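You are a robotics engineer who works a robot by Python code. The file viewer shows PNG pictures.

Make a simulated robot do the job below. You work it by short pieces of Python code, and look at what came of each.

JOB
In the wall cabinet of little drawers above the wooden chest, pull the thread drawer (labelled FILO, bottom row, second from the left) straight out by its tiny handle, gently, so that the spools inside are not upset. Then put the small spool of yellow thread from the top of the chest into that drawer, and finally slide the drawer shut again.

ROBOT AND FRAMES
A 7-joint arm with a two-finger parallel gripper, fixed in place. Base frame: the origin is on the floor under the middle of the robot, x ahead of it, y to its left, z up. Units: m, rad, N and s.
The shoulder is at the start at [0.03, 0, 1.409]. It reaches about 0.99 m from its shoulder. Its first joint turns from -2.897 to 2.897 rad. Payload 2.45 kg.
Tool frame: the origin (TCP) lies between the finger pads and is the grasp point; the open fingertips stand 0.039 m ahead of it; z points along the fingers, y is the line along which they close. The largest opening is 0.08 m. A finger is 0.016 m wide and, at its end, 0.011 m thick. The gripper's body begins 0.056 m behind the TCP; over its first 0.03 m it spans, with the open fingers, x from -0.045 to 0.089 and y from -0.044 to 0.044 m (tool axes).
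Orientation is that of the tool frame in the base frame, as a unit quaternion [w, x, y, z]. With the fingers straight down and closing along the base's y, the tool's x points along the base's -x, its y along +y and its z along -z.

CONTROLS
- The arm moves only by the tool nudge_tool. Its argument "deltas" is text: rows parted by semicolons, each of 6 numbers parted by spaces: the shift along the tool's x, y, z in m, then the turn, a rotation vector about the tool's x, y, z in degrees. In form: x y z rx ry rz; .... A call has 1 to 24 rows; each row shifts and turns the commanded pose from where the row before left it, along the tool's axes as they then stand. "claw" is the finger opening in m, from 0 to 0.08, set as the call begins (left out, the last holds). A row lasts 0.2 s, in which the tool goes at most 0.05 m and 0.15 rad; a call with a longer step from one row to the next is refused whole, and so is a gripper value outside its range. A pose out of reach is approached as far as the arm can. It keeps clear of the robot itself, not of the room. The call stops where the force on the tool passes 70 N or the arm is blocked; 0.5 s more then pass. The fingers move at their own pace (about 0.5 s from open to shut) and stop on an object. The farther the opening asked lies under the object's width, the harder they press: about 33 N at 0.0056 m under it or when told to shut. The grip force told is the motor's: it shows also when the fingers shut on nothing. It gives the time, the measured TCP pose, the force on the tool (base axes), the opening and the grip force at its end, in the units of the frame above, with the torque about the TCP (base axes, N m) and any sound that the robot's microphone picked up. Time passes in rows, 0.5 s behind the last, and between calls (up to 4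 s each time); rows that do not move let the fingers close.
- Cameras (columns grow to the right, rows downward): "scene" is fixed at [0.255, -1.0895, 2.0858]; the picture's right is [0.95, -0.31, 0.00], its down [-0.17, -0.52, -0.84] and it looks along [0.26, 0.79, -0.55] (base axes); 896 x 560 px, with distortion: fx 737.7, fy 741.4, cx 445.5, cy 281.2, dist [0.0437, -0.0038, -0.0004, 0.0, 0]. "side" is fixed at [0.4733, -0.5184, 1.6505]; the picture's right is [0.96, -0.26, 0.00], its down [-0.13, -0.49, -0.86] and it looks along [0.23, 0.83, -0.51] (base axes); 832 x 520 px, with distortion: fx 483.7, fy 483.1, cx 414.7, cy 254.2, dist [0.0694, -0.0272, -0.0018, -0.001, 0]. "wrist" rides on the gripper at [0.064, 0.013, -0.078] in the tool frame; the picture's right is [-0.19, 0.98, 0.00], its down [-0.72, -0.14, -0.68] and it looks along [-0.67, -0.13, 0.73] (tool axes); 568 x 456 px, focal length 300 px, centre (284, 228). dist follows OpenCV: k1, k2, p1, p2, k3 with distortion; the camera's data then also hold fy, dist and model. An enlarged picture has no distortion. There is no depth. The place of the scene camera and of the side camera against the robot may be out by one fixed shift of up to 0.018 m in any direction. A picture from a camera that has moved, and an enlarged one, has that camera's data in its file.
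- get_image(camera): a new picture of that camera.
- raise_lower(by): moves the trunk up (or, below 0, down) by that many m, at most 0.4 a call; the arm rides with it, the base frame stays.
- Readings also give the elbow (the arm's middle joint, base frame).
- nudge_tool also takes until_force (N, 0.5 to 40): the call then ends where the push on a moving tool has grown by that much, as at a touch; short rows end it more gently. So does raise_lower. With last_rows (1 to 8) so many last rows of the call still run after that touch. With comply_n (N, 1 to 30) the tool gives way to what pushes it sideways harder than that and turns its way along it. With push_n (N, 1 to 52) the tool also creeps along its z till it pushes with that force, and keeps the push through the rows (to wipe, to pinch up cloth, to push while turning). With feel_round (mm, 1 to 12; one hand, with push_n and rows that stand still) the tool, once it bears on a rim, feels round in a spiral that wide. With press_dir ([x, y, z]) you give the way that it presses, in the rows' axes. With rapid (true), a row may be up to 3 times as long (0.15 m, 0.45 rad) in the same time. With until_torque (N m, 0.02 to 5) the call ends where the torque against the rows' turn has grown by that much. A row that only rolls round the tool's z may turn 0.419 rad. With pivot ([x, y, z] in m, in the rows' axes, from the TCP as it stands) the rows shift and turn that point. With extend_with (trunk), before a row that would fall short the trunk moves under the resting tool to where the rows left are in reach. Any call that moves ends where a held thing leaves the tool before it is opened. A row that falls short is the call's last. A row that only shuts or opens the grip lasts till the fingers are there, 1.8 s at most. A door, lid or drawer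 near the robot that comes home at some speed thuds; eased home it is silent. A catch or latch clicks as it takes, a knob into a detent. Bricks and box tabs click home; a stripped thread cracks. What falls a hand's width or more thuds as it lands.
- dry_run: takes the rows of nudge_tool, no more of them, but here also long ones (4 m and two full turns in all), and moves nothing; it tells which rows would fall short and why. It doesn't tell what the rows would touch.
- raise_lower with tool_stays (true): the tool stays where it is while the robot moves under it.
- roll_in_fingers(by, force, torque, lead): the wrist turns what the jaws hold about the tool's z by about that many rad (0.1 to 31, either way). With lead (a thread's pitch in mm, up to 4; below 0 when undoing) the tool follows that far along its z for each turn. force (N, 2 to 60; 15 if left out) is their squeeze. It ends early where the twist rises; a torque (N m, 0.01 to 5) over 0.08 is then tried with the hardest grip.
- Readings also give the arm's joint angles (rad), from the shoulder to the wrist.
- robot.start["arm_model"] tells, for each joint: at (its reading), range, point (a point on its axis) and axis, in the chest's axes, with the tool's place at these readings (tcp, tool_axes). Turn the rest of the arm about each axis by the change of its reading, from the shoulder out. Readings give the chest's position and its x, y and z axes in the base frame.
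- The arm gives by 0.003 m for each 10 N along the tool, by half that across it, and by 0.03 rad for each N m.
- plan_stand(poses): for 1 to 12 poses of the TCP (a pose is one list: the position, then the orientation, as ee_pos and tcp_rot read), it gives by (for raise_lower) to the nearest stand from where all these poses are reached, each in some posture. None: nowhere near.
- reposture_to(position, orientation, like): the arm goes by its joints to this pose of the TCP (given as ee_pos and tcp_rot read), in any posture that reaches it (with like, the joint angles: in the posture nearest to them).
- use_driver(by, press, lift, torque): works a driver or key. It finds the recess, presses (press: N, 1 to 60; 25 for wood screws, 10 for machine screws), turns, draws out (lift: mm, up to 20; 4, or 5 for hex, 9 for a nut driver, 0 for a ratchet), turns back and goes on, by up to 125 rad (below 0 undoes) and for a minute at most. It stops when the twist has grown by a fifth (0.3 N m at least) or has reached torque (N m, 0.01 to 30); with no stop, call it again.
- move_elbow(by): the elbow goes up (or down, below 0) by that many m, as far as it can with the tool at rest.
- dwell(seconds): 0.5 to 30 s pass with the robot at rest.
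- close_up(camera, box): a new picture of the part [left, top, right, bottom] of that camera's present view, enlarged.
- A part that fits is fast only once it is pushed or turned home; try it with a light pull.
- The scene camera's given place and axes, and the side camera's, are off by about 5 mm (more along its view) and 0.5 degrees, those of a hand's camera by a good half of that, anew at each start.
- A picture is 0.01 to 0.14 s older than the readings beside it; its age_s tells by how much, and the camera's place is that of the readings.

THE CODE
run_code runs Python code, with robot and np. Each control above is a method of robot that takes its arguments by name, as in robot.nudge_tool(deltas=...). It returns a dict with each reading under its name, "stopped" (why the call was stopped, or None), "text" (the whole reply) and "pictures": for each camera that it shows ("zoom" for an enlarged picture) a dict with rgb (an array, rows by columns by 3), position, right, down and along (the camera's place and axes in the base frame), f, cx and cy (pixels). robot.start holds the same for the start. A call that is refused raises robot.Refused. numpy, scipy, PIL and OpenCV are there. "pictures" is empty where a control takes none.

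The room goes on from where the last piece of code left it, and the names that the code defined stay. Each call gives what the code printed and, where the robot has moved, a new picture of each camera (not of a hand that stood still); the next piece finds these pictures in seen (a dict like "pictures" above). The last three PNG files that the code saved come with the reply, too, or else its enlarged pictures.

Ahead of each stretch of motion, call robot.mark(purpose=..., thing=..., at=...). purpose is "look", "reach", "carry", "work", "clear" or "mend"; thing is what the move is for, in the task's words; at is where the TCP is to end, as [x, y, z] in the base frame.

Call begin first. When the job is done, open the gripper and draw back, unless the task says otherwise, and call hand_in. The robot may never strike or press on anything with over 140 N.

Request:
begin()

```text
The code runs in /workdir/runs/start0.
t: 0.0
ee_pos: [0.5044, 0.0959, 1.518]
tcp_rot: [0.001, 0.0, 1.0, 0.0]
ft_force: [0.5, -0.2, -0.5]
torque: [-0.04, 0.03, -0.02]
gripper_width: 0.0803
grip_force: 0.0
joint angles: [-0.19, 0.187, 0.009, 1.698, -0.002, 1.257, 0.201]
elbow: [0.1417, 0.0199, 1.8033]
trunk travel left (down, up): [-0.438, 0.102]
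chest position: [-0.0002, -0.0006, 1.4096]
chest axes: [[1.0, 0.0, -0.0003], [0.0, 1.0, -0.0001], [0.0003, 0.0001, 1.0]]
at 0 s; pictures: scene, wrist, side
```

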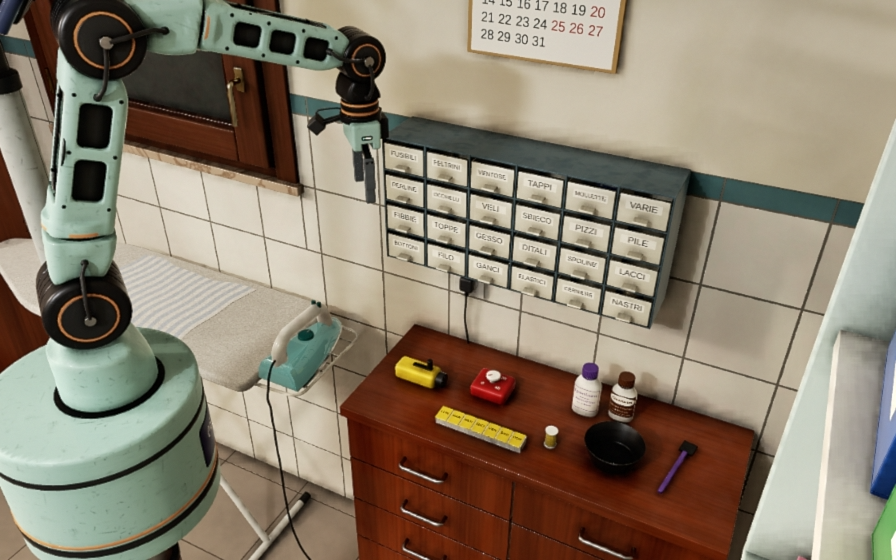

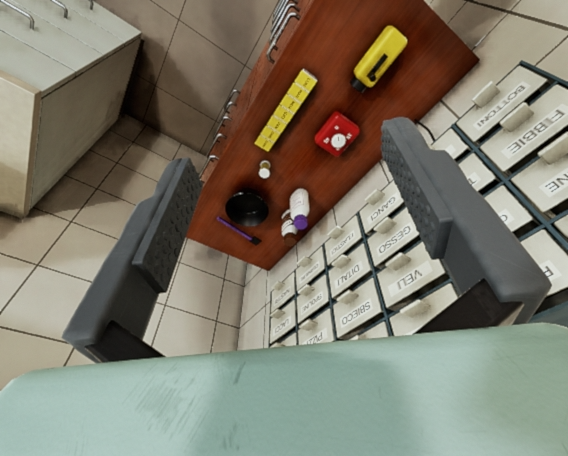

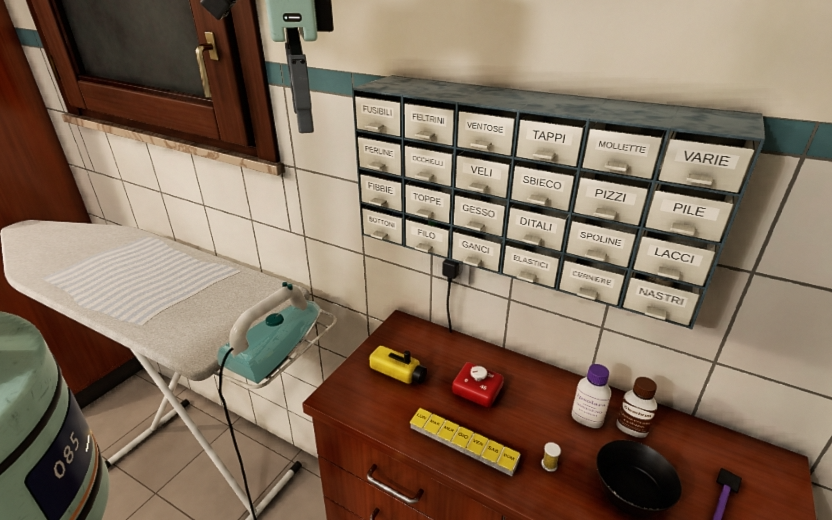

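```python
import json
print({k:(v if k!='pictures' else None) for k,v in robot.start.items()})
for c,p in robot.start['pictures'].items():
    print(c,{k:v for k,v in p.items() if k!='rgb'})
z1=robot.close_up(camera='side',box=[370,190,510,278])
z2=robot.close_up(camera='scene',box=[380,205,530,299])
z3=robot.close_up(camera='side',box=[485,415,625,503])
for z in (z1,z2,z3):
    print(z['text']); print({k:v for k,v in z['pictures']['zoom'].items() if k!='rgb'}, z['pictures']['zoom']['rgb'].shape)
```

```text
{'stopped': None, 'text': 't: 0.0\nee_pos: [0.5044, 0.0959, 1.518]\ntcp_rot: [0.001, 0.0, 1.0, 0.0]\nft_force: [0.5, -0.2, -0.5]\ntorque: [-0.04, 0.03, -0.02]\ngripper_width: 0.0803\ngrip_force: 0.0\njoint angles: [-0.19, 0.187, 0.009, 1.698, -0.002, 1.257, 0.201]\nelbow: [0.1417, 0.0199, 1.8033]\ntrunk travel left (down, up): [-0.438, 0.102]\nchest position: [-0.0002, -0.0006, 1.4096]\nchest axes: [[1.0, 0.0, -0.0003], [0.0, 1.0, -0.0001], [0.0003, 0.0001, 1.0]]', 't': 0.0, 'ee_pos': [0.5044, 0.0959, 1.518], 'tcp_rot': [0.001, 0.0, 1.0, 0.0], 'ft_force': [0.5, -0.2, -0.5], 'torque': [-0.04, 0.03, -0.02], 'gripper_width': 0.0803, 'grip_force': 0.0, 'joint angles': [-0.19, 0.187, 0.009, 1.698, -0.002, 1.257, 0.201], 'elbow': [0.1417, 0.0199, 1.8033], 'trunk travel left (down, up)': [-0.438, 0.102], 'chest position': [-0.0002, -0.0006, 1.4096], 'chest axes': [[1.0, 0.0, -0.0003], [0.0, 1.0, -0.0001], [0.0003, 0.0001, 1.0]], 'pictures': None, 'arm_model': {'at': [-0.19111, 0.18745, 0.00873, 1.69768, -0.00192, 1.25646, 0.20036], 'range': [[-2.86234, 2.86234], [-1.46608, 2.05949], [-2.56563, 2.56563], [0.03491, 2.56563], [-2.86234, 2.86234], [-2.00713, 2.00713], [-3.00197, 3.00197]], 'point': [[0.0296, -0.0001, -0.1728], [0.0296, -0.0001, 0.0003], [0.0518, 0.0042, 0.1198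], [0.1417, 0.022, 0.3915], [0.2654, 0.047, 0.3921], [0.5027, 0.0952, 0.3134], [0.5027, 0.0952, 0.2434]], 'axis': [[0.0003, 0.0001, -1.0], [-0.1899, 0.9818, 0.0], [0.1826, 0.0353, 0.9826], [-0.1984, 0.9801, 0.0016], [0.9321, 0.1892, -0.3088], [-0.1989, 0.98, -0.0001], [0.0003, -0.0001, -1.0]], 'slides': [False, False, False, False, False, False, False], 'tcp': [0.5028, 0.0951, 0.1098], 'tool_axes': [[-1.0, 0.0001, -0.0003], [0.0001, 1.0, -0.0001], [0.0003, -0.0001, -1.0]]}}
scene {'position': array([ 0.255 , -1.0895,  2.0858]), 'right': array([ 0.9499, -0.3125,  0.    ]), 'down': array([-0.1711, -0.52  , -0.8369]), 'along': array([ 0.2615,  0.7949, -0.5474]), 'f': 737.7, 'cx': 445.5, 'cy': 281.2, 'fy': 741.4, 'dist': array([ 0.0437, -0.0038, -0.0004,  0.    ,  0.    ]), 'model': 'radial', 'age_s': 0.027}
wrist {'position': array([0.4405, 0.1087, 1.5952]), 'right': array([ 0.1947,  0.9808, -0.0013]), 'down': array([ 0.719 , -0.1418,  0.6804]), 'along': array([ 0.6672, -0.1334, -0.7328]), 'f': 300.1, 'cx': 284.0, 'cy': 228.0, 'age_s': 0.021}
side {'position': array([ 0.4733, -0.5184,  1.6505]), 'right': array([ 0.965 , -0.2621,  0.    ]), 'down': array([-0.1338, -0.4928, -0.8598]), 'along': array([ 0.2254,  0.8297, -0.5106]), 'f': 483.7, 'cx': 414.7, 'cy': 254.2, 'fy': 483.1, 'dist': array([ 0.0694, -0.0272, -0.0018, -0.001 ,  0.    ]), 'model': 'radial', 'age_s': 0.026}
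5.89 times; it has an f, cx and cy of its own
{'position': array([ 0.4733, -0.5184,  1.6505]), 'right': array([ 0.965 , -0.2621,  0.    ]), 'down': array([-0.1338, -0.4928, -0.8598]), 'along': array([ 0.2254,  0.8297, -0.5106]), 'f': 2848.7, 'cx': 267.2, 'cy': 377.7, 'age_s': 0.026} (518, 832, 3)
5.98 times; it has an f, cx and cy of its own
{'position': array([ 0.255 , -1.0895,  2.0858]), 'right': array([ 0.9499, -0.3125,  0.    ]), 'down': array([-0.1711, -0.52  , -0.8369]), 'along': array([ 0.2615,  0.7949, -0.5474]), 'f': 4408.5, 'cx': 391.0, 'cy': 455.0, 'age_s': 0.027} (563, 896, 3)
5.97 times; it has an f, cx and cy of its own
{'position': array([ 0.4733, -0.5184,  1.6505]), 'right': array([ 0.965 , -0.2621,  0.    ]), 'down': array([-0.1338, -0.4928, -0.8598]), 'along': array([ 0.2254,  0.8297, -0.5106]), 'f': 2886.2, 'cx': -409.2, 'cy': -947.1, 'age_s': 0.026} (518, 832, 3)
at 0 s; pictures: 002_zoom.png, 003_zoom.png, 004_zoom.png
```

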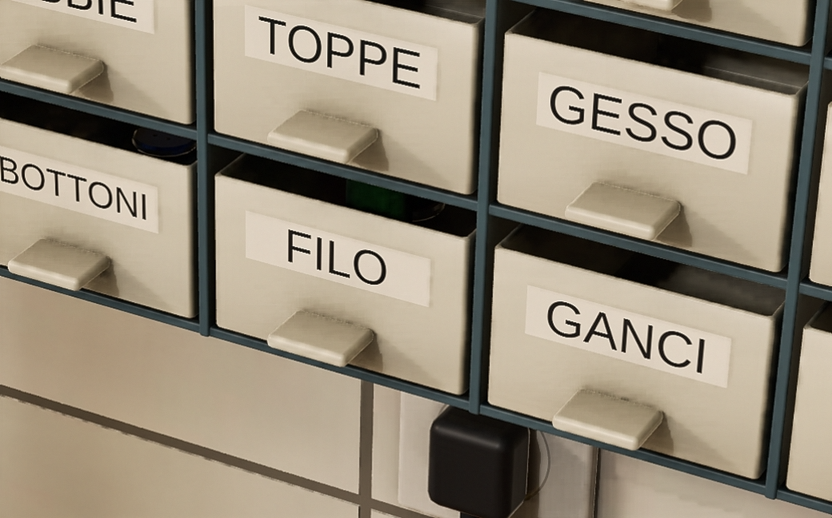

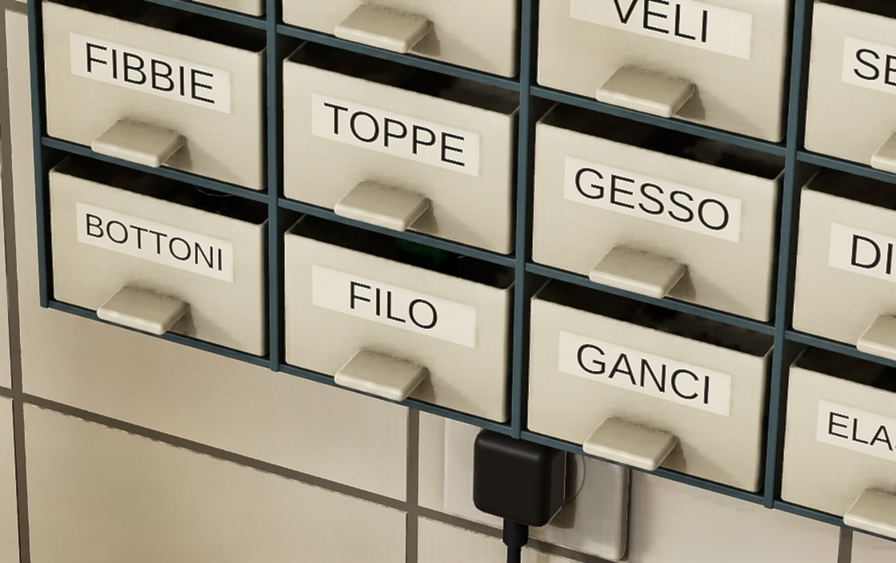

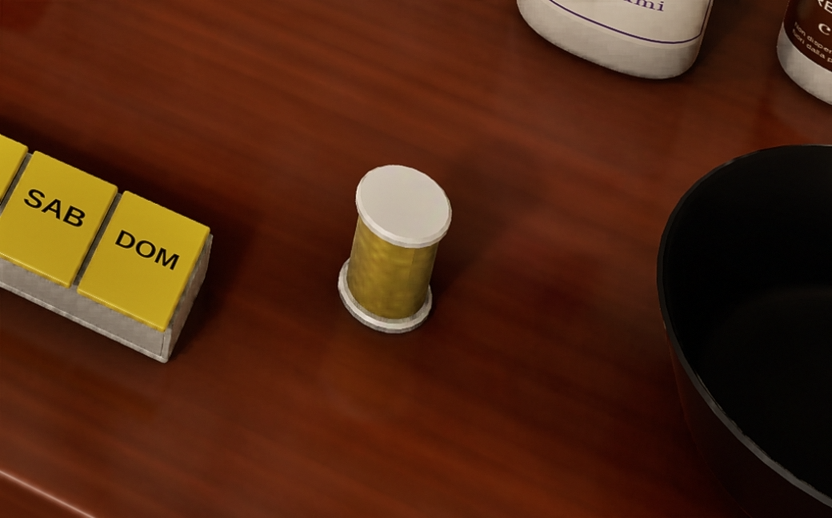

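```python
import cv2
from PIL import Image
from scipy.spatial.transform import Rotation as Rot
from scipy.optimize import least_squares
S0=robot.start['pictures']
Z={}
Z['side_filo']=z1['pictures']['zoom'];Z['scene_filo']=z2['pictures']['zoom'];Z['side_spool']=z3['pictures']['zoom']
def zoom(name,cam,box):
    r=robot.close_up(camera=cam,box=box); Z[name]=r['pictures']['zoom']; return Z[name]
def ray(p,u,v):
    if 'dist' in p:
        K=np.array([[p['f'],0,p['cx']],[0,p['fy'],p['cy']],[0,0,1]])
        x,y=cv2.undistortPoints(np.array([[[u,v]]],float),K,np.array(p['dist']))[0,0]
    else:
        x=(u-p['cx'])/p['f'];y=(v-p['cy'])/p['f']
    d=x*np.array(p['right'])+y*np.array(p['down'])+np.array(p['along'])
    return np.array(p['position']),d/np.linalg.norm(d)
def proj(p,X):
    d=np.asarray(X,float)-p['position']
    c=np.stack([d@p['right'],d@p['down'],d@p['along']],-1)
    if 'dist' in p:
        K=np.array([[p['f'],0,p['cx']],[0,p['fy'],p['cy']],[0,0,1]])
        return cv2.projectPoints(c.reshape(-1,3),np.zeros(3),np.zeros(3),K,np.array(p['dist']))[0].reshape(c.shape[:-1]+(2,))
    return np.stack([p['cx']+p['f']*c[...,0]/c[...,2],p['cy']+p['f']*c[...,1]/c[...,2]],-1)
def tri(*obs):
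    A=np.zeros((3,3));b=np.zeros(3);rs=[ray(*o) for o in obs]
    for o,d in rs:
        M=np.eye(3)-np.outer(d,d);A+=M;b+=M@o
    X=np.linalg.solve(A,b)
    return X,[round(float(np.linalg.norm(np.cross(X-o,d)))*1000,1) for o,d in rs]
np.set_printoptions(precision=4,suppress=True,linewidth=160)
zoom('w_spool','wrist',[215,130,315,210])
zoom('w_cab','wrist',[400,50,568,185])
zoom('scene_spool','scene',[480,385,630,479])
```

```text
at 0 s; pictures: 005_zoom.png, 006_zoom.png, 007_zoom.png
```

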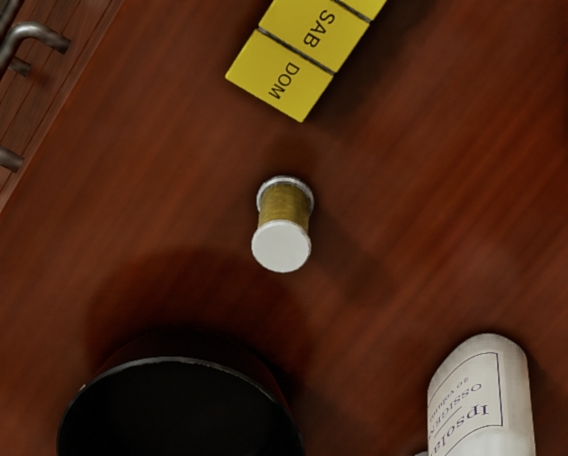

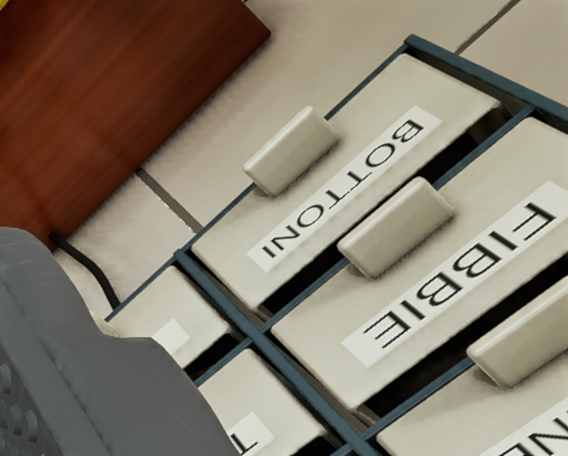

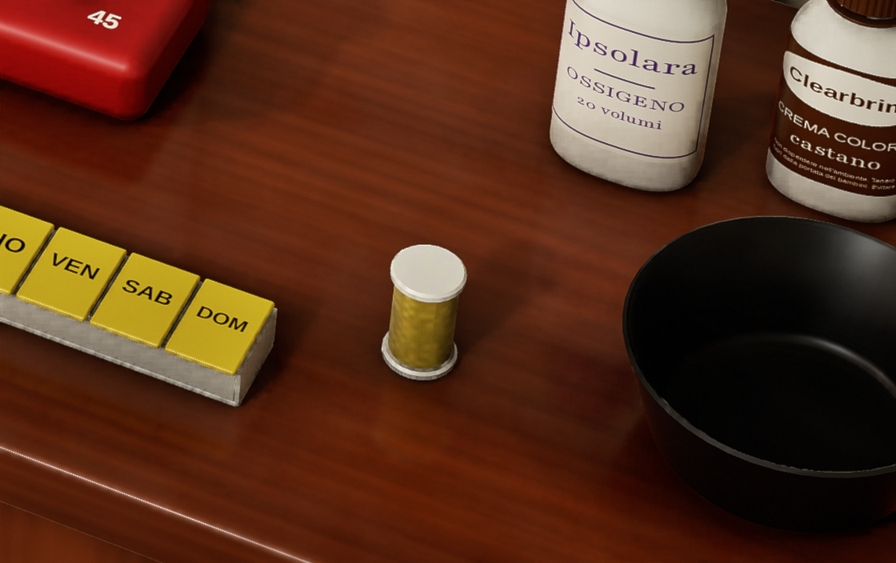

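```python
zoom('w_cab2','wrist',[250,160,490,353])
zoom('side_cab','side',[340,70,780,345])
zoom('scene_cab','scene',[360,110,712,330])
```

```text
at 0 s; pictures: 008_zoom.png, 009_zoom.png, 010_zoom.png
```

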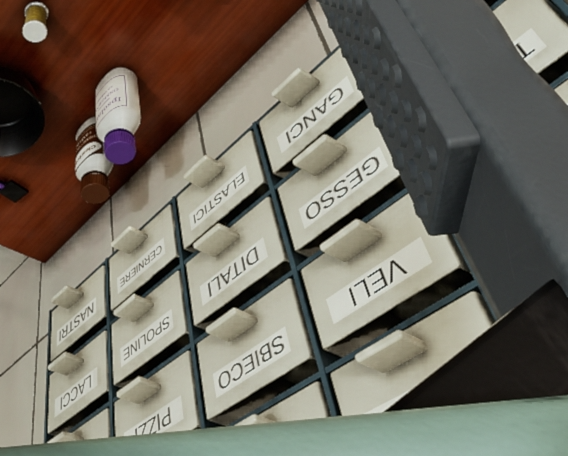

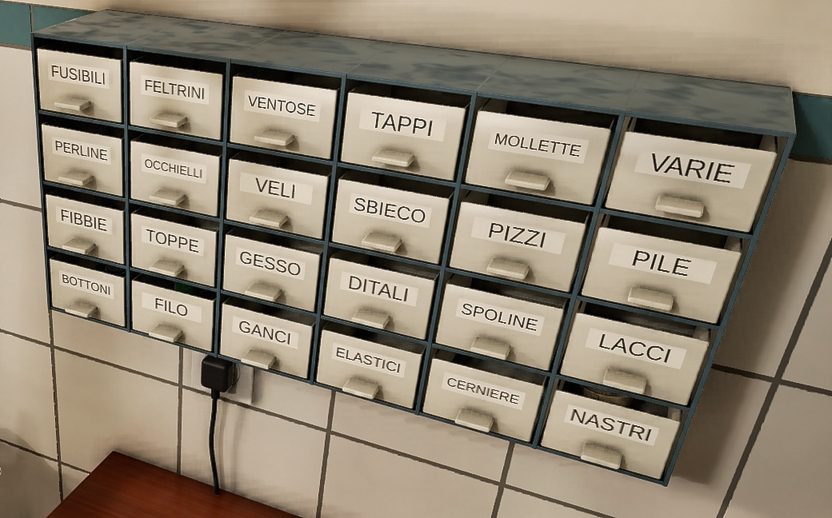

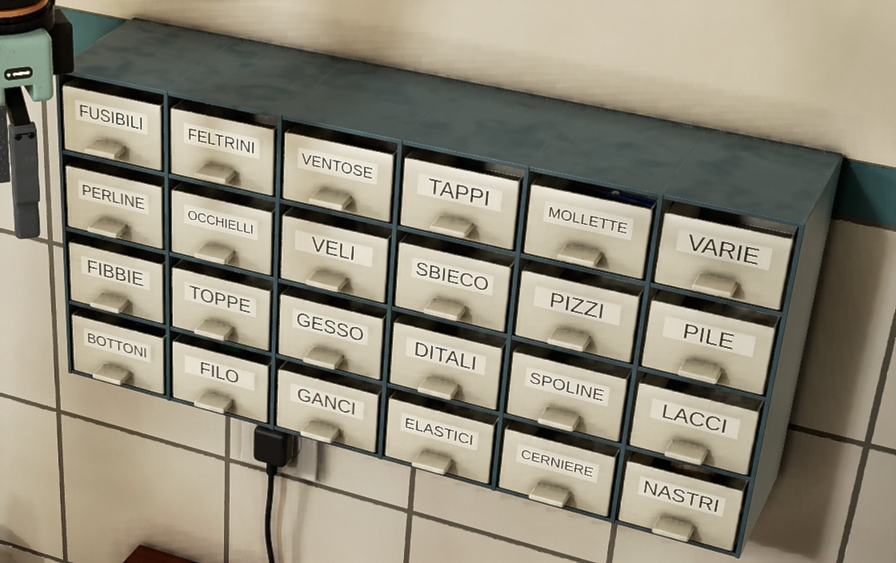

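```python
G={'side_cab':{(0,0):(51,308),(0,4):(33,35),(6,4):(795,135),(6,0):(666,484),(3,4):(345,74),(3,0):(312,382)},
'scene_cab':{(0,0):(70,371),(0,4):(59,77),(6,4):(802,224),(6,0):(739,555),(3,4):(400,143),(3,0):(381,456)},
'side_filo':{(1,0):(205,331),(2,0):(474,408),(3,0):(772,493),(1,1):(202,136),(2,1):(484,207),(3,1):(792,286),(3,2):(818,57)},
'scene_filo':{(0,0):(45,304),(1,0):(275,367),(2,0):(516,434),(3,0):(770,504),(0,1):(40,141),(1,1):(274,200),(2,1):(521,265),(3,1):(781,332),(1,2):(272,26),(2,2):(526,89),(3,2):(791,153)},
'w_cab':{(0,0):(410,42),(1,0):(180,256),(1,1):(258,337),(0,1):(535,105),(1,2):(362,443)},
'w_cab2':{(3,0):(256,126),(4,0):(174,201),(5,0):(107,259),(3,1):(274,185),(3,2):(296,268),(3,3):(324,375),(4,1):(182,263),(4,2):(193,343)}}
def camof(n): return 'wrist' if n.startswith('w') else n.split('_')[0]
def adj(p,d):
    R=Rot.from_rotvec(d[3:]).as_matrix();q=dict(p);q['position']=p['position']+d[:3]
    for k in('right','down','along'):q[k]=R@p[k]
    return q
extra={'sp_top':{'side_spool':(404,202),'scene_spool':(429,269),'w_spool':(281,247)},
'pill1':{'side_spool':(210,227),'scene_spool':(275,302),'w_spool':(302,122)},
'pill2':{'side_spool':(165,329),'scene_spool':(235,373),'w_spool':(225,77)}}
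def node(x,i,j):
    u=np.array([np.cos(x[3]),np.sin(x[3]),0]);return x[:3]+u*i*x[4]+np.array([0,0,1])*j*x[5]
def res(x):
    D={'scene':x[6:12],'side':x[12:18],'wrist':x[18:24]};r=[]
    for n,g in G.items():
        p=adj(Z[n],D[camof(n)])
        for (i,j),uv in g.items(): r+=list((proj(p,node(x,i,j))-uv)/1.5)
    for k,(nm,o) in enumerate(extra.items()):
        for n,uv in o.items(): r+=list((proj(adj(Z[n],D[camof(n)]),x[24+3*k:27+3*k])-uv)/1.5)
    for c,(sp,sr) in {'scene':(.01,.008),'side':(.01,.008),'wrist':(.0025,.004)}.items():
        r+=list(D[c][:3]/sp)+list(D[c][3:]/sr)
    return np.array(r)
for ij in [(0,0),(1,0),(3,0),(1,1)]:
    print(ij,tri(*[(Z[n],*g[ij]) for n,g in G.items() if ij in g]))
e0=[tri(*[(Z[n],*uv) for n,uv in o.items()]) for o in extra.values()];print(e0)
x0=np.r_[.55,.3,1.2,-.7,.09,.06,np.zeros(18),np.concatenate([e[0] for e in e0])]
s=least_squares(res,x0);x=s.x;print(x[:6],np.degrees(x[3]));print(x[6:24].reshape(3,6));print(x[24:].reshape(-1,3));print(np.round(s.fun,1))
cov=np.linalg.inv(s.jac.T@s.jac);print(np.sqrt(np.diag(cov)))
```

```text
(0, 0) (array([0.6   , 0.3873, 1.1675]), [8.1, 5.9, 5.3, 4.2])
(1, 0) (array([0.6753, 0.3174, 1.1637]), [4.9, 5.8, 2.7])
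(3, 0) (array([0.8244, 0.1738, 1.1605]), [3.6, 4.1, 4.4, 3.7, 1.4])
(1, 1) (array([0.6749, 0.3168, 1.2389]), [4.9, 5.5, 1.8])
[(array([ 0.8571, -0.029 ,  0.9101]), [3.7, 4.3, 2.0]), (array([ 0.8062, -0.0078,  0.8892]), [3.7, 4.9, 2.7]), (array([ 0.7778, -0.0365,  0.8891]), [3.6, 5.0, 2.8])]
[ 0.6134  0.4036  1.1469 -0.788   0.106   0.0759] -45.14884193293851
[[ 0.0034 -0.0029 -0.0075 -0.0026 -0.0043 -0.0036]
 [ 0.004  -0.0012 -0.0044  0.0003  0.0009 -0.0041]
 [-0.0005  0.0003  0.0007  0.0035 -0.0012  0.0008]]
[[ 0.8694 -0.0284  0.8952]
 [ 0.8178 -0.0067  0.8739]
 [ 0.7887 -0.036   0.8744]]
[-1.2 -0.1 -0.9 -0.9 -1.1 -0.5 -0.2 -0.  -0.3  0.6 -0.2  0.6  0.4  0.6 -1.2 -4.2 -0.   0.2 -0.9  0.2  0.1 -1.  -0.4  0.7  0.1 -0.5  0.7 -0.5 -0.2 -0.7  0.3
  0.1 -0.3  0.   1.2 -0.6 -0.1  1.4  0.4 -0.   0.7  0.2  0.8 -0.3 -0.2 -0.7 -1.1 -0.3  0.2  1.1  0.2  0.4 -0.4  0.5  0.2  1.1 -0.3  0.   0.4  0.3  0.5  1.2
 -0.6 -0.4 -0.8 -0.6  2.2 -0.2 -2.1 -0.6 -0.6 -1.1 -0.1 -1.6 -0.4  0.8 -0.3  3.1  0.3  1.4  0.9 -2.   0.6  0.8  0.5  0.3 -0.   0.  -0.   0.1  0.   0.1 -0.
  0.3  0.1 -0.4  0.  -0.2 -0.   0.4 -0.  -0.4  0.1  0.1  0.3 -0.3 -0.7 -0.3 -0.5 -0.4  0.4 -0.1 -0.4  0.   0.1 -0.5 -0.2  0.1  0.3  0.9 -0.3  0.2]
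[0.0031 0.0041 0.0045 0.0035 0.0008 0.0006 0.0058 0.0085 0.0058 0.0028 0.0022 0.0035 0.004  0.0048 0.0033 0.003  0.0026 0.0037 0.0024 0.0025 0.0024 0.0023
 0.0024 0.0033 0.0042 0.0032 0.0062 0.004  0.0032 0.0063 0.0038 0.0031 0.0063]
at 0 s; pictures: none, as the robot has not moved
```

```python
zoom('side_grip','side',[180,0,404,140])
zoom('scene_grip','scene',[250,75,474,215])
zoom('scene_arm','scene',[200,0,552,220])
for n in ('side_grip','scene_grip'):
    for sy in(-1,1):
        P=np.array([[.5044+dx,.0959+sy*dy,1.518-.039] for dx in(-.008,.008) for dy in (.04,.051)])
        print(n,sy,proj(Z[n],P).round(0).tolist(),proj(adj(Z[n],x[6:12] if 'scene' in n else x[12:18]),P).round(0).tolist())
```

```text
side_grip -1 [[458.0, 496.0], [461.0, 507.0], [510.0, 492.0], [514.0, 503.0]] [[436.0, 483.0], [439.0, 494.0], [488.0, 479.0], [492.0, 489.0]]
side_grip 1 [[441.0, 430.0], [439.0, 422.0], [488.0, 426.0], [485.0, 418.0]] [[420.0, 418.0], [418.0, 410.0], [467.0, 415.0], [464.0, 407.0]]
scene_grip -1 [[490.0, 531.0], [496.0, 542.0], [525.0, 525.0], [531.0, 536.0]] [[464.0, 510.0], [470.0, 521.0], [499.0, 505.0], [505.0, 515.0]]
scene_grip 1 [[450.0, 454.0], [444.0, 444.0], [483.0, 450.0], [478.0, 440.0]] [[424.0, 434.0], [419.0, 424.0], [458.0, 429.0], [452.0, 419.0]]
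at 0 s; pictures: 011_zoom.png, 012_zoom.png, 013_zoom.png
```

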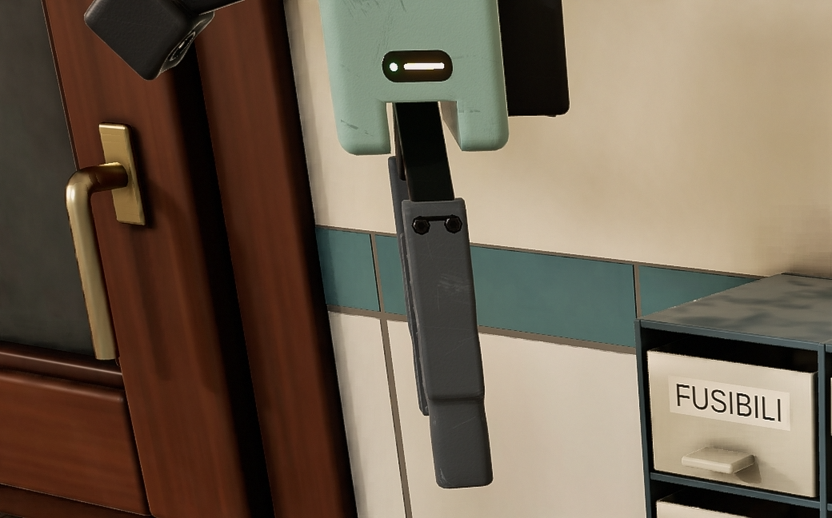

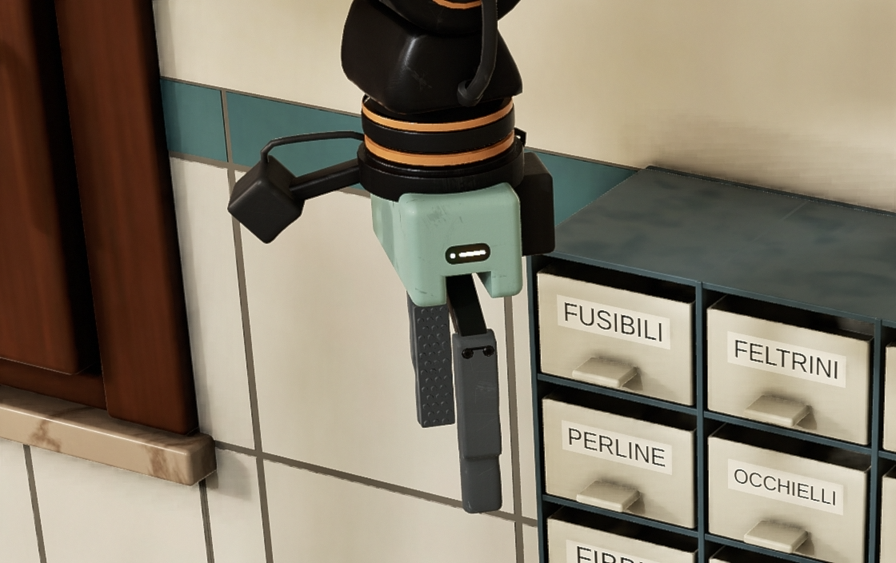

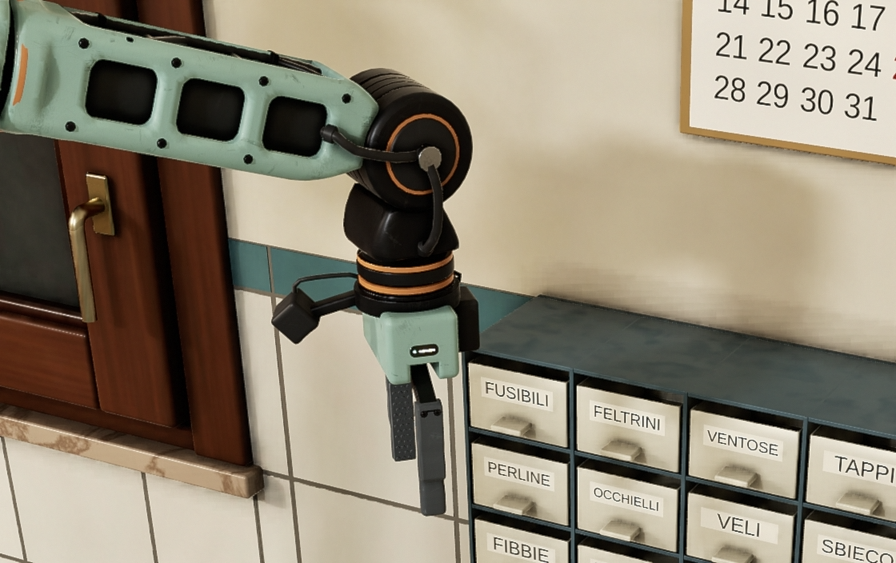

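```python
tipobs=[('side_grip',[.5044,.0959-.051,1.479],(466,488)),('scene_grip',[.5044,.0959-.051,1.479],(484,513)),('scene_grip',[.5044,.0959+.040,1.479],(437,426))]
G['scene_cab'].pop((0,4))
def res2(x):
    D={'scene':x[6:12],'side':x[12:18]};r=list(res(x))
    for n,P,uv in tipobs: r+=list((proj(adj(Z[n],D[camof(n)]),P)-uv)/3)
    return np.array(r)
s=least_squares(res2,x);x=s.x;print(x[:6],np.degrees(x[3]));print(x[6:24].reshape(3,6));print(x[24:].reshape(-1,3));print(np.round(s.fun[-6:],1))
print(np.sqrt(np.diag(np.linalg.inv(s.jac.T@s.jac)))[:6])
D={'scene':x[6:12],'side':x[12:18],'wrist':x[18:24]}
def A(n): return adj(Z[n],D[camof(n)])
U=np.array([np.cos(x[3]),np.sin(x[3]),0]);N=np.array([-U[1],U[0],0]);UP=np.array([0,0,1.])
O=node(x,1.5,0);B=np.stack([U,N,UP])
def loc(P): return (np.asarray(P)-O)@B.T
def wor(l): return O+np.asarray(l)@B
def onplane(p,uv,n,P0):
    o,d=ray(p,*uv);return o+d*((P0-o)@n)/(d@n)
print('O',O,'U',U,'N',N)
for nm,uv in {'front TL':(215,176),'front TR':(470,238),'front BL':(216,325),'front BR':(463,396),'tab root L':(299,309),'tab root R':(375,331)}.items(): print(nm,loc(onplane(A('side_filo'),uv,N,O)))
for nm,uv in {'front TL':(285,233),'front TR':(510,290),'front BL':(285,362),'front BR':(506,424),'tab root L':(361,347),'tab root R':(428,367)}.items(): print(nm,loc(onplane(A('scene_filo'),uv,N,O)))
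# BOTTONI tab (wrist + side + scene)
for nm,o in {'B tip R top':[('side_filo',(76,281)),('scene_filo',(160,326)),('w_cab',(246,169))],'B tip L top':[('side_filo',(10,262)),('scene_filo',(98,308)),('w_cab',(311,108))],'B root R':[('side_filo',(110,258)),('scene_filo',(188,304)),('w_cab',(272,197))],'B root L':[('side_filo',(42,238)),('scene_filo',(125,285)),('w_cab',(338,138))]}.items():
    P,e=tri(*[(A(n),*uv) for n,uv in o]);print(nm,loc(P),e)
top=node(x,0,4)
for n,uv in [('scene_cab',(843,155)),('scene_cab',(803,223)),('scene_cab',(135,18)),('side_cab',(791,87)),('side_cab',(112,10))]: print('top',loc(onplane(A(n),uv,UP,top+[0,0,.001])))
sp=x[24:27]
for n,a,b in [('side_spool',(356,200),(452,212)),('scene_spool',(391,270),(467,275)),('w_spool',(251,247),(311,247))]:
    print('dia',np.linalg.norm(onplane(A(n),a,UP,sp)-onplane(A(n),b,UP,sp)))
for h in(.035,.04,.045,.05):
    t=np.linspace(0,6.28,60);C=sp+np.stack([.0137*np.cos(t),.0137*np.sin(t),0*t-h],1)
    print(h,proj(A('side_spool'),C)[:,1].max(),proj(A('scene_spool'),C)[:,1].max(),proj(A('w_spool'),C)[:,1].min())
print('spool loc',loc(sp),'tcp loc',loc([.5044,.0959,1.518]))
```

```text
[ 0.6136  0.4017  1.1452 -0.7886  0.106   0.0761] -45.18608530609308
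[[ 0.0052 -0.0036 -0.0076 -0.0036 -0.0033 -0.0032]
 [ 0.0033 -0.0027 -0.0046 -0.0009  0.0012 -0.0052]
 [-0.0003 -0.001  -0.      0.0021 -0.0005  0.0001]]
[[ 0.869  -0.0311  0.8944]
 [ 0.8175 -0.0094  0.8731]
 [ 0.7884 -0.0387  0.8735]]
[-0.4 -0.4  0.3  0.3  0.5  0.5]
[0.0016 0.0037 0.0031 0.0034 0.0007 0.0005]
O [0.7257 0.2889 1.1452] U [ 0.7048 -0.7094  0.    ] N [0.7094 0.7048 0.    ]
front TL [-0.0481 -0.      0.0622]
front TR [ 0.0486 -0.      0.0636]
front BL [-0.0484 -0.      0.0036]
front BR [ 0.0484 -0.      0.0033]
tab root L [-0.0151 -0.      0.0193]
tab root R [ 0.0145 -0.      0.0189]
front TL [-0.0484  0.      0.063 ]
front TR [0.0486 0.     0.0639]
front BL [-0.049   0.      0.0035]
front BR [0.0481 0.     0.003 ]
tab root L [-0.0151  0.      0.0202]
tab root R [0.0142 0.     0.0194]
B tip R top [-0.0917 -0.0239  0.0209] [0.7, 0.5, 0.8]
B tip L top [-0.12   -0.0237  0.0208] [1.0, 0.7, 1.2]
B root R [-0.0908 -0.0034  0.0202] [0.9, 0.4, 1.2]
B root L [-0.1195 -0.0037  0.021 ] [0.9, 0.7, 1.4]
top [0.4797 0.1329 0.3052]
top [ 0.4775 -0.0005  0.3052]
top [-0.1572  0.1357  0.3052]
top [0.4781 0.1324 0.3052]
top [-0.1477  0.1309  0.3052]
dia 0.02851082275161985
dia 0.028210974792901154
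dia 0.028790256254644948
0.035 314.48629496875367 363.2328386548015 184.22214310064982
0.04 324.80604928736705 372.7220769111408 178.93375368785127
0.045 335.06656795484344 382.18003622977847 173.6914038361258
0.05 345.26835953281 391.6068710112198 168.4944949356394
spool loc [ 0.328  -0.1239 -0.2509] tcp loc [-0.0191 -0.293   0.3728]
at 0 s; pictures: none, as the robot has not moved
```

```python
YAW=np.arctan2(N[1],N[0])
def Rtool(yaw,tilt):
    t=np.radians(tilt);n=np.array([np.cos(yaw),np.sin(yaw),0])
    z=n*np.sin(t)-UP*np.cos(t);y=np.cross(UP,n);return Rot.from_matrix(np.stack([np.cross(y,z),y,z],1))
def q(R): a=R.as_quat();return [float(a[3]),float(a[0]),float(a[1]),float(a[2])]
def Rq(w): return Rot.from_quat([w[1],w[2],w[3],w[0]])
def tcp_for(tip,R,L=.045): return np.asarray(tip)-R.apply([0,0,L])
def rows(p0,R0,poses):
    out=[];p,R=np.array(p0),R0
    for p1,R1 in poses:
        d=R.inv().apply(np.array(p1)-p);r=np.degrees((R.inv()*R1).as_rotvec())
        out.append(' '.join('%.5f'%v for v in np.r_[d,r]));p,R=np.array(p1),R1
    return '; '.join(out)
def ease(n): t=np.arange(1,n+1)/n;return t*t*(3-2*t)
def bez(P,t):
    P=[np.array(a,float) for a in P]
    while len(P)>1:P=[a*(1-t)+b*t for a,b in zip(P,P[1:])]
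    return P[0]
def path(P,R0,R1,n):
    rv=(R0.inv()*R1).as_rotvec()
    return [(bez(P,t),R0*Rot.from_rotvec(rv*t)) for t in ease(n)]
Rh=Rtool(YAW,52);Rs=Rtool(0,30);Rp=Rtool(YAW,30)
poses=[(tcp_for(wor([0,-.008,.014]),Rh),Rh),(tcp_for(wor([0,-.13,.014]),Rh),Rh),(tcp_for(sp-[0,0,.028],Rs),Rs),(tcp_for(wor([0,-.04,.025]),Rp),Rp),(tcp_for(wor([0,-.06,.11]),Rp),Rp)]
print(robot.plan_stand(poses=[list(map(float,p))+q(R) for p,R in poses]))
for uv in[(200,375),(245,390),(100,330),(300,395)]:
    print('board',onplane(S0['scene'],uv,UP,np.array([0,0,.85])))
print('board',tri((S0['scene'],245,390),(S0['side'],195,380)))
for uv in[(341,408),(415,325),(754,430),(700,555)]:
    P=onplane(adj(S0['scene'],D['scene']),uv,UP,np.array([0,0,.851]));print('chest',P,loc(P))
for z in(.9,1.0,1.1,1.2):print(z,proj(S0['scene'],np.array([[0,0,z],[.17,0,z],[0,-.17,z]])).round())
```

```text
{'stopped': None, 'text': 'by: -0.2', 'by': -0.2, 'pictures': {}}
board [0.114  0.4873 0.85  ]
board [0.2169 0.393  0.85  ]
board [-0.1359  0.7701  0.85  ]
board [0.3436 0.3314 0.85  ]
board (array([0.2184, 0.3532, 0.8784]), [3.7, 3.7])
chest [0.4421 0.2314 0.851 ] [-0.1591 -0.2417 -0.2942]
chest [0.704  0.4935 0.851 ] [-0.1604  0.1288 -0.2942]
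chest [ 1.3351 -0.1351  0.851 ] [ 0.7303  0.1335 -0.2942]
chest [ 1.019  -0.3837  0.851 ] [ 0.6838 -0.2659 -0.2942]
0.9 [[145. 524.]
 [236. 501.]
 [144. 601.]]
1.0 [[134. 489.]
 [228. 466.]
 [131. 564.]]
1.1 [[121. 450.]
 [220. 428.]
 [117. 525.]]
1.2 [[107. 408.]
 [210. 387.]
 [101. 481.]]
at 0 s; pictures: scene, wrist, side
```

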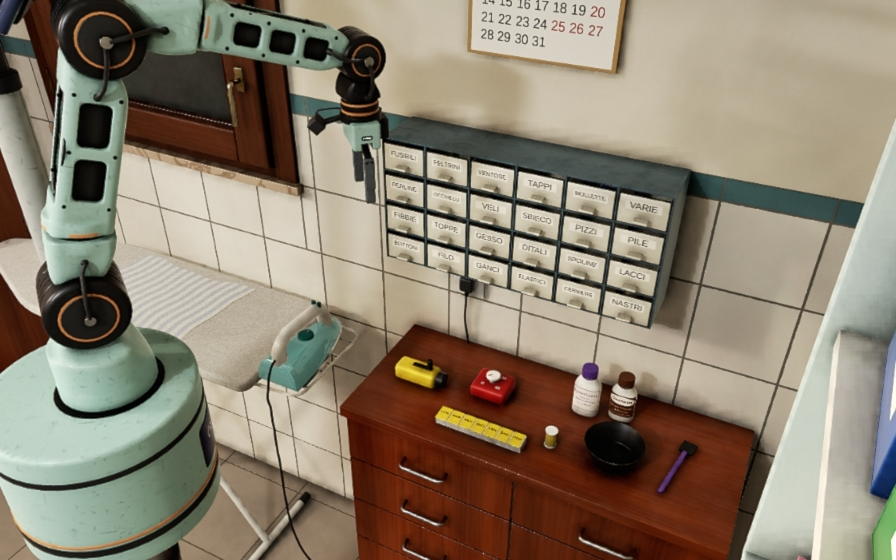

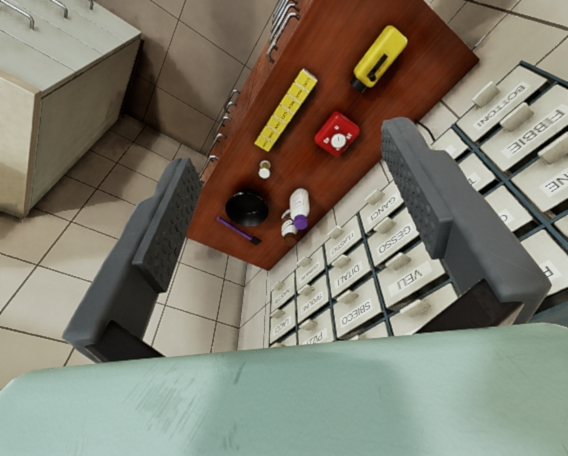

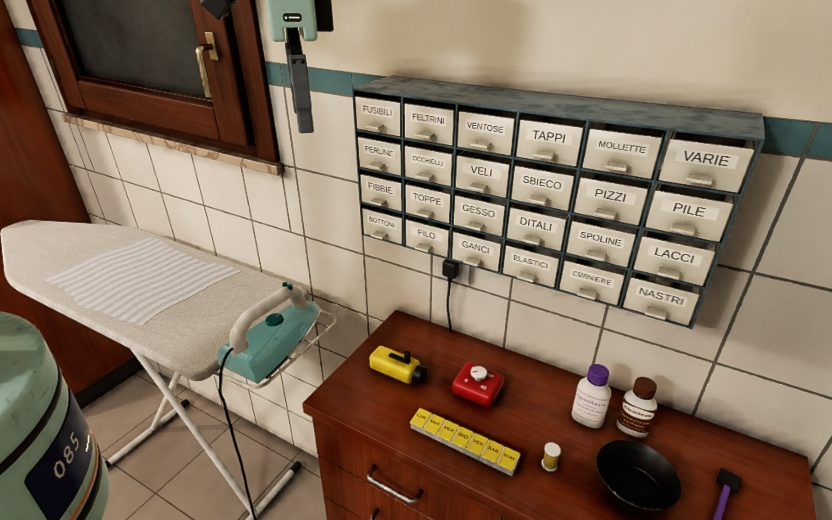

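```python
pre=tcp_for(wor([0,-.055,.014]),Rh)
robot.mark(purpose='reach',thing='handle of the FILO drawer',at=list(map(float,pre)))
r=robot.raise_lower(by=-0.21);print(r['text'])
def cur(r): return np.array(r['ee_pos']),Rq(r['tcp_rot'])
p0,R0=cur(r)
ps=path([p0,pre-N*.08+UP*.01,pre],R0,Rh,14)
d=rows(p0,R0,ps);dr=robot.dry_run(deltas=d);print(dr)
```

```text
t: 3.2
ee_pos: [0.5031, 0.0958, 1.3081]
tcp_rot: [0.001, 0.0, 1.0, 0.0]
ft_force: [-0.3, 0.1, 0.0]
torque: [-0.02, 0.04, 0.04]
gripper_width: 0.0803
grip_force: 0.1
joint angles: [-0.187, 0.188, 0.012, 1.698, -0.003, 1.255, 0.201]
elbow: [0.1418, 0.0227, 1.5932]
trunk travel left (down, up): [-0.228, 0.312]
chest position: [-0.0, 0.0013, 1.1992]
chest axes: [[1.0, 0.0, -0.0003], [0.0, 1.0, -0.0001], [0.0003, 0.0001, 1.0]]
{'stopped': None, 'text': 'every row is in reach', 'every row is in reach': '', 'pictures': {}}
at 3 s; pictures: scene, wrist, side
```

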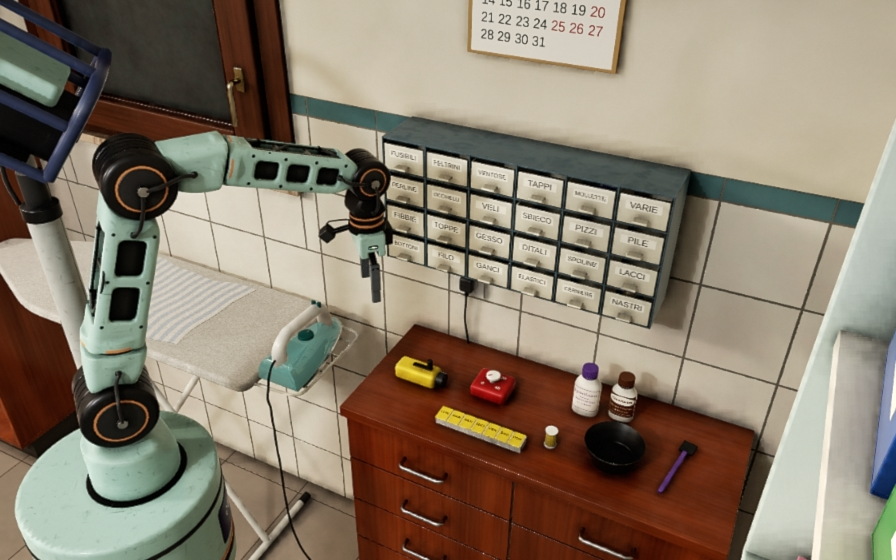

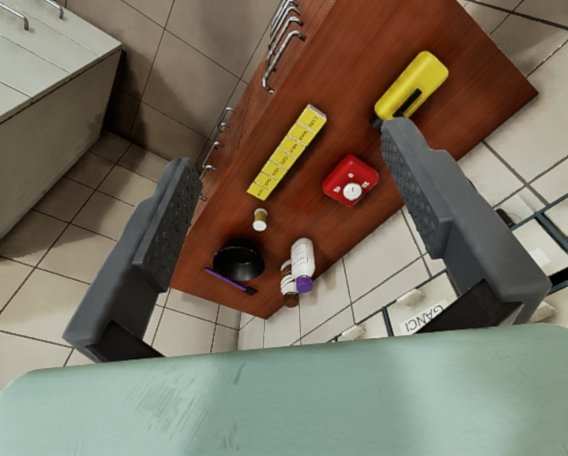

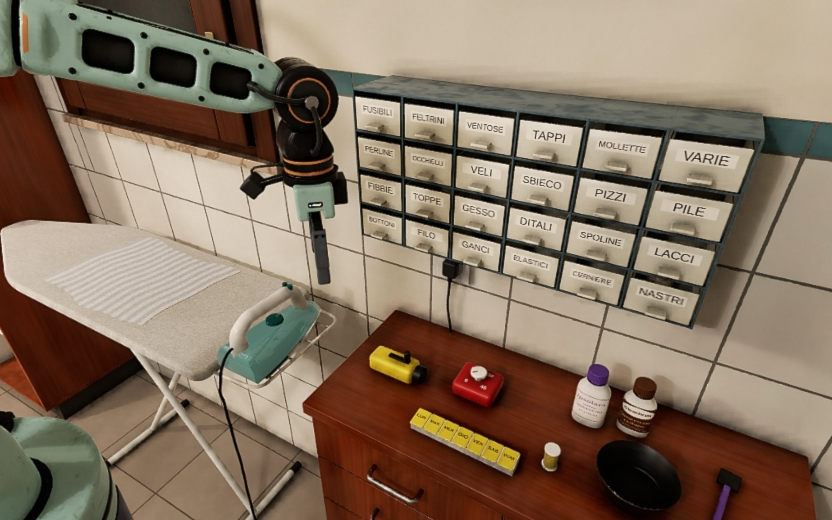

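```python
zoom('w_spool2','wrist',[212,170,312,250])
zoom('w_open','wrist',[330,90,490,218]); r_open=r
r=robot.nudge_tool(deltas=d,claw=0.046);print(r['text'])
p0,R0=cur(r);print(loc(p0),loc(pre),np.degrees((Rh.inv()*R0).as_rotvec()))
zoom('side_pre','side',[340,190,480,278])
zoom('scene_pre','scene',[360,205,510,299])
zoom('w_pre','wrist',[170,60,420,261])
```

```text
t: 6.5
ee_pos: [0.6631, 0.2247, 1.1873]
tcp_rot: [0.405, -0.344, 0.83, 0.169]
ft_force: [-0.7, 0.4, -0.6]
torque: [-0.02, 0.01, -0.01]
gripper_width: 0.046
grip_force: 0.0
joint angles: [0.417, 0.658, 0.855, 1.82, 0.389, 0.077, -1.04]
elbow: [0.2849, -0.0822, 1.5035]
joints allow a turn about the tool's z of: [4.887, -3.491]
trunk travel left (down, up): [-0.228, 0.312]
chest position: [-0.0001, 0.0014, 1.1992]
chest axes: [[1.0, 0.0, -0.0003], [0.0, 1.0, -0.0001], [0.0003, 0.0001, 1.0]]
[ 0.0014 -0.0896  0.0421] [-0.     -0.0905  0.0417] [-0.2744 -0.0652 -0.0761]
at 6 s; pictures: scene, wrist, side, 022_zoom.png, 023_zoom.png, 024_zoom.png
```

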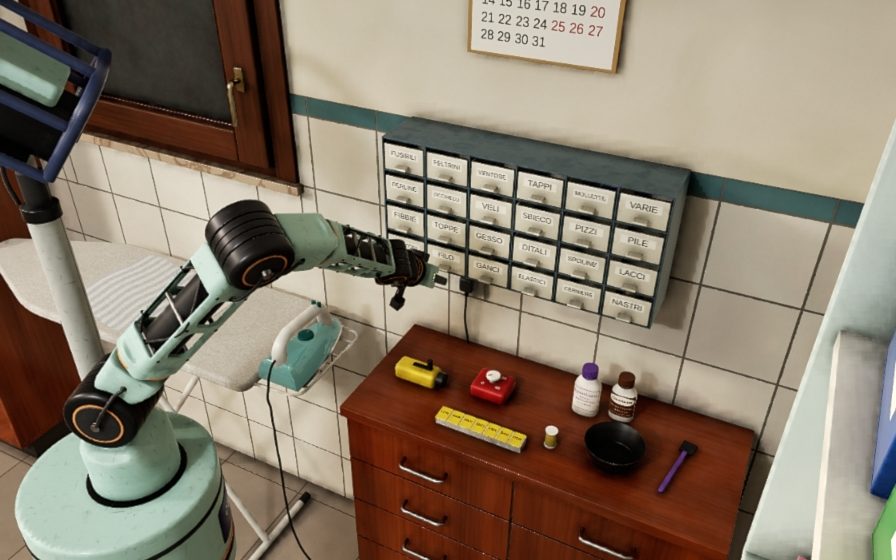

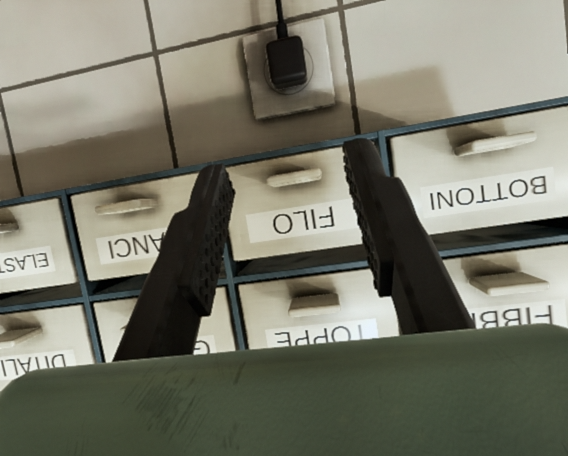

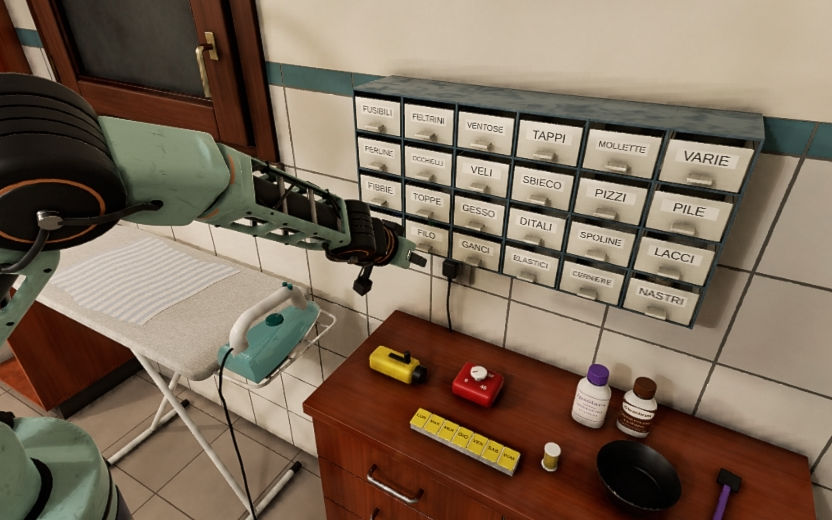

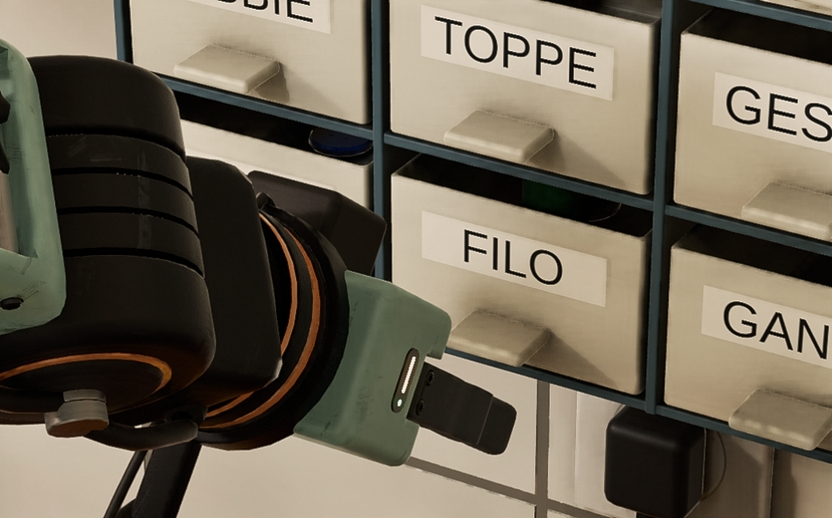

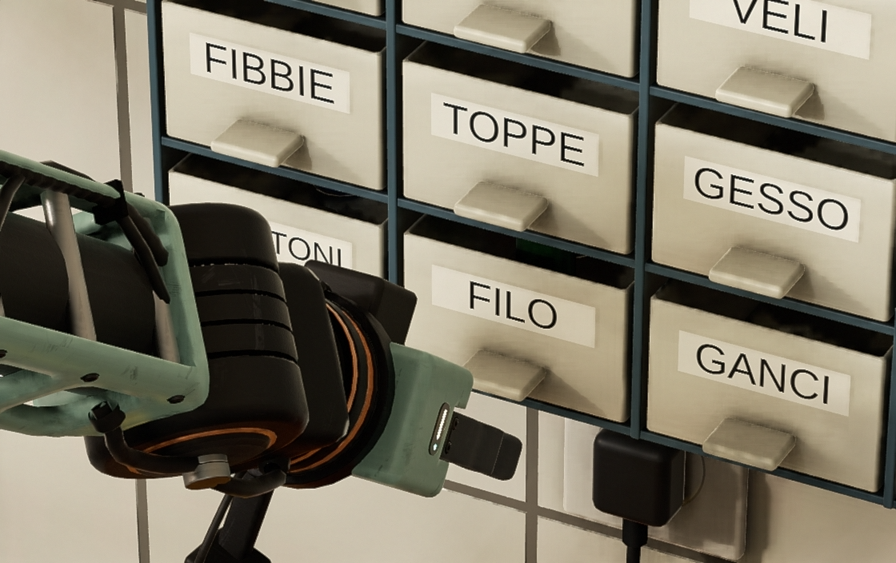

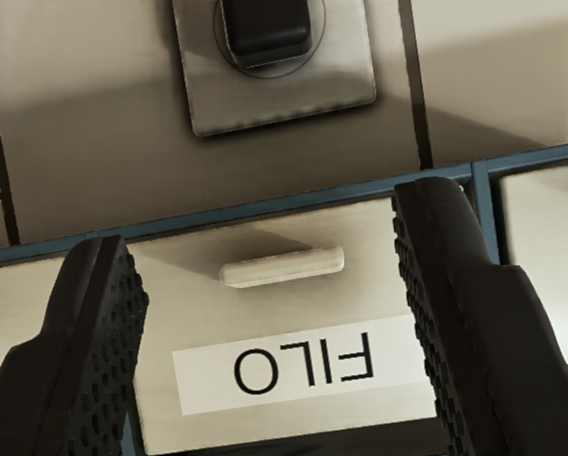

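```python
zoom('w_preL','wrist',[0,160,250,361]);zoom('w_preR','wrist',[318,80,568,281])
r_pre=r
def draw(p,pts,name,col=(255,0,0),sc=2):
    im=cv2.resize(np.ascontiguousarray(p['rgb']),None,fx=sc,fy=sc,interpolation=cv2.INTER_CUBIC)
    for P in pts:
        u,v=proj(p,P)*sc
        if abs(u)<5000 and abs(v)<5000: cv2.circle(im,(int(round(u)),int(round(v))),3,col,-1)
    Image.fromarray(im).save(name+'.png')
nodes=[node(x,i,j) for i in range(7) for j in range(5)]
tab=[wor([a,b,c]) for a in(-.015,.015) for b in(-.022,) for c in(.015,.02)]
tips=[p0+R0.apply([a,b,c]) for a in(-.008,.008) for b in(-.023,.023) for c in(.039,.049)]
draw(Z['w_pre'],nodes+tab+tips,'a');draw(Z['w_preL'],nodes,'b');draw(Z['w_preR'],nodes,'c')
for L in(.039,.044,.049,.054):
    P=[p0+R0.apply([a,-.034,L]) for a in(-.008,.008)]
    print(L,proj(A('side_pre'),P).round().tolist(),proj(A('scene_pre'),P).round().tolist(),proj(Z['w_pre'],[p0+R0.apply([.008,b,L]) for b in(-.023,.023)]).round().tolist())
pa,Ra=cur(r_open);print(proj(Z['w_open'],pa+Ra.apply([.008,.04,.039]))/568*160+[330,90])
```

```text
0.039 [[530.0, 405.0], [515.0, 452.0]] [[534.0, 437.0], [522.0, 478.0]] [[127.0, 203.0], [370.0, 158.0]]
0.044 [[536.0, 407.0], [521.0, 454.0]] [[539.0, 439.0], [527.0, 479.0]] [[130.0, 190.0], [366.0, 146.0]]
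0.049 [[541.0, 410.0], [527.0, 457.0]] [[543.0, 441.0], [531.0, 481.0]] [[134.0, 178.0], [363.0, 135.0]]
0.054 [[547.0, 412.0], [532.0, 459.0]] [[548.0, 442.0], [536.0, 483.0]] [[137.0, 167.0], [361.0, 124.0]]
[376.3267 119.7333]
at 6 s; pictures: a.png, b.png, c.png
```

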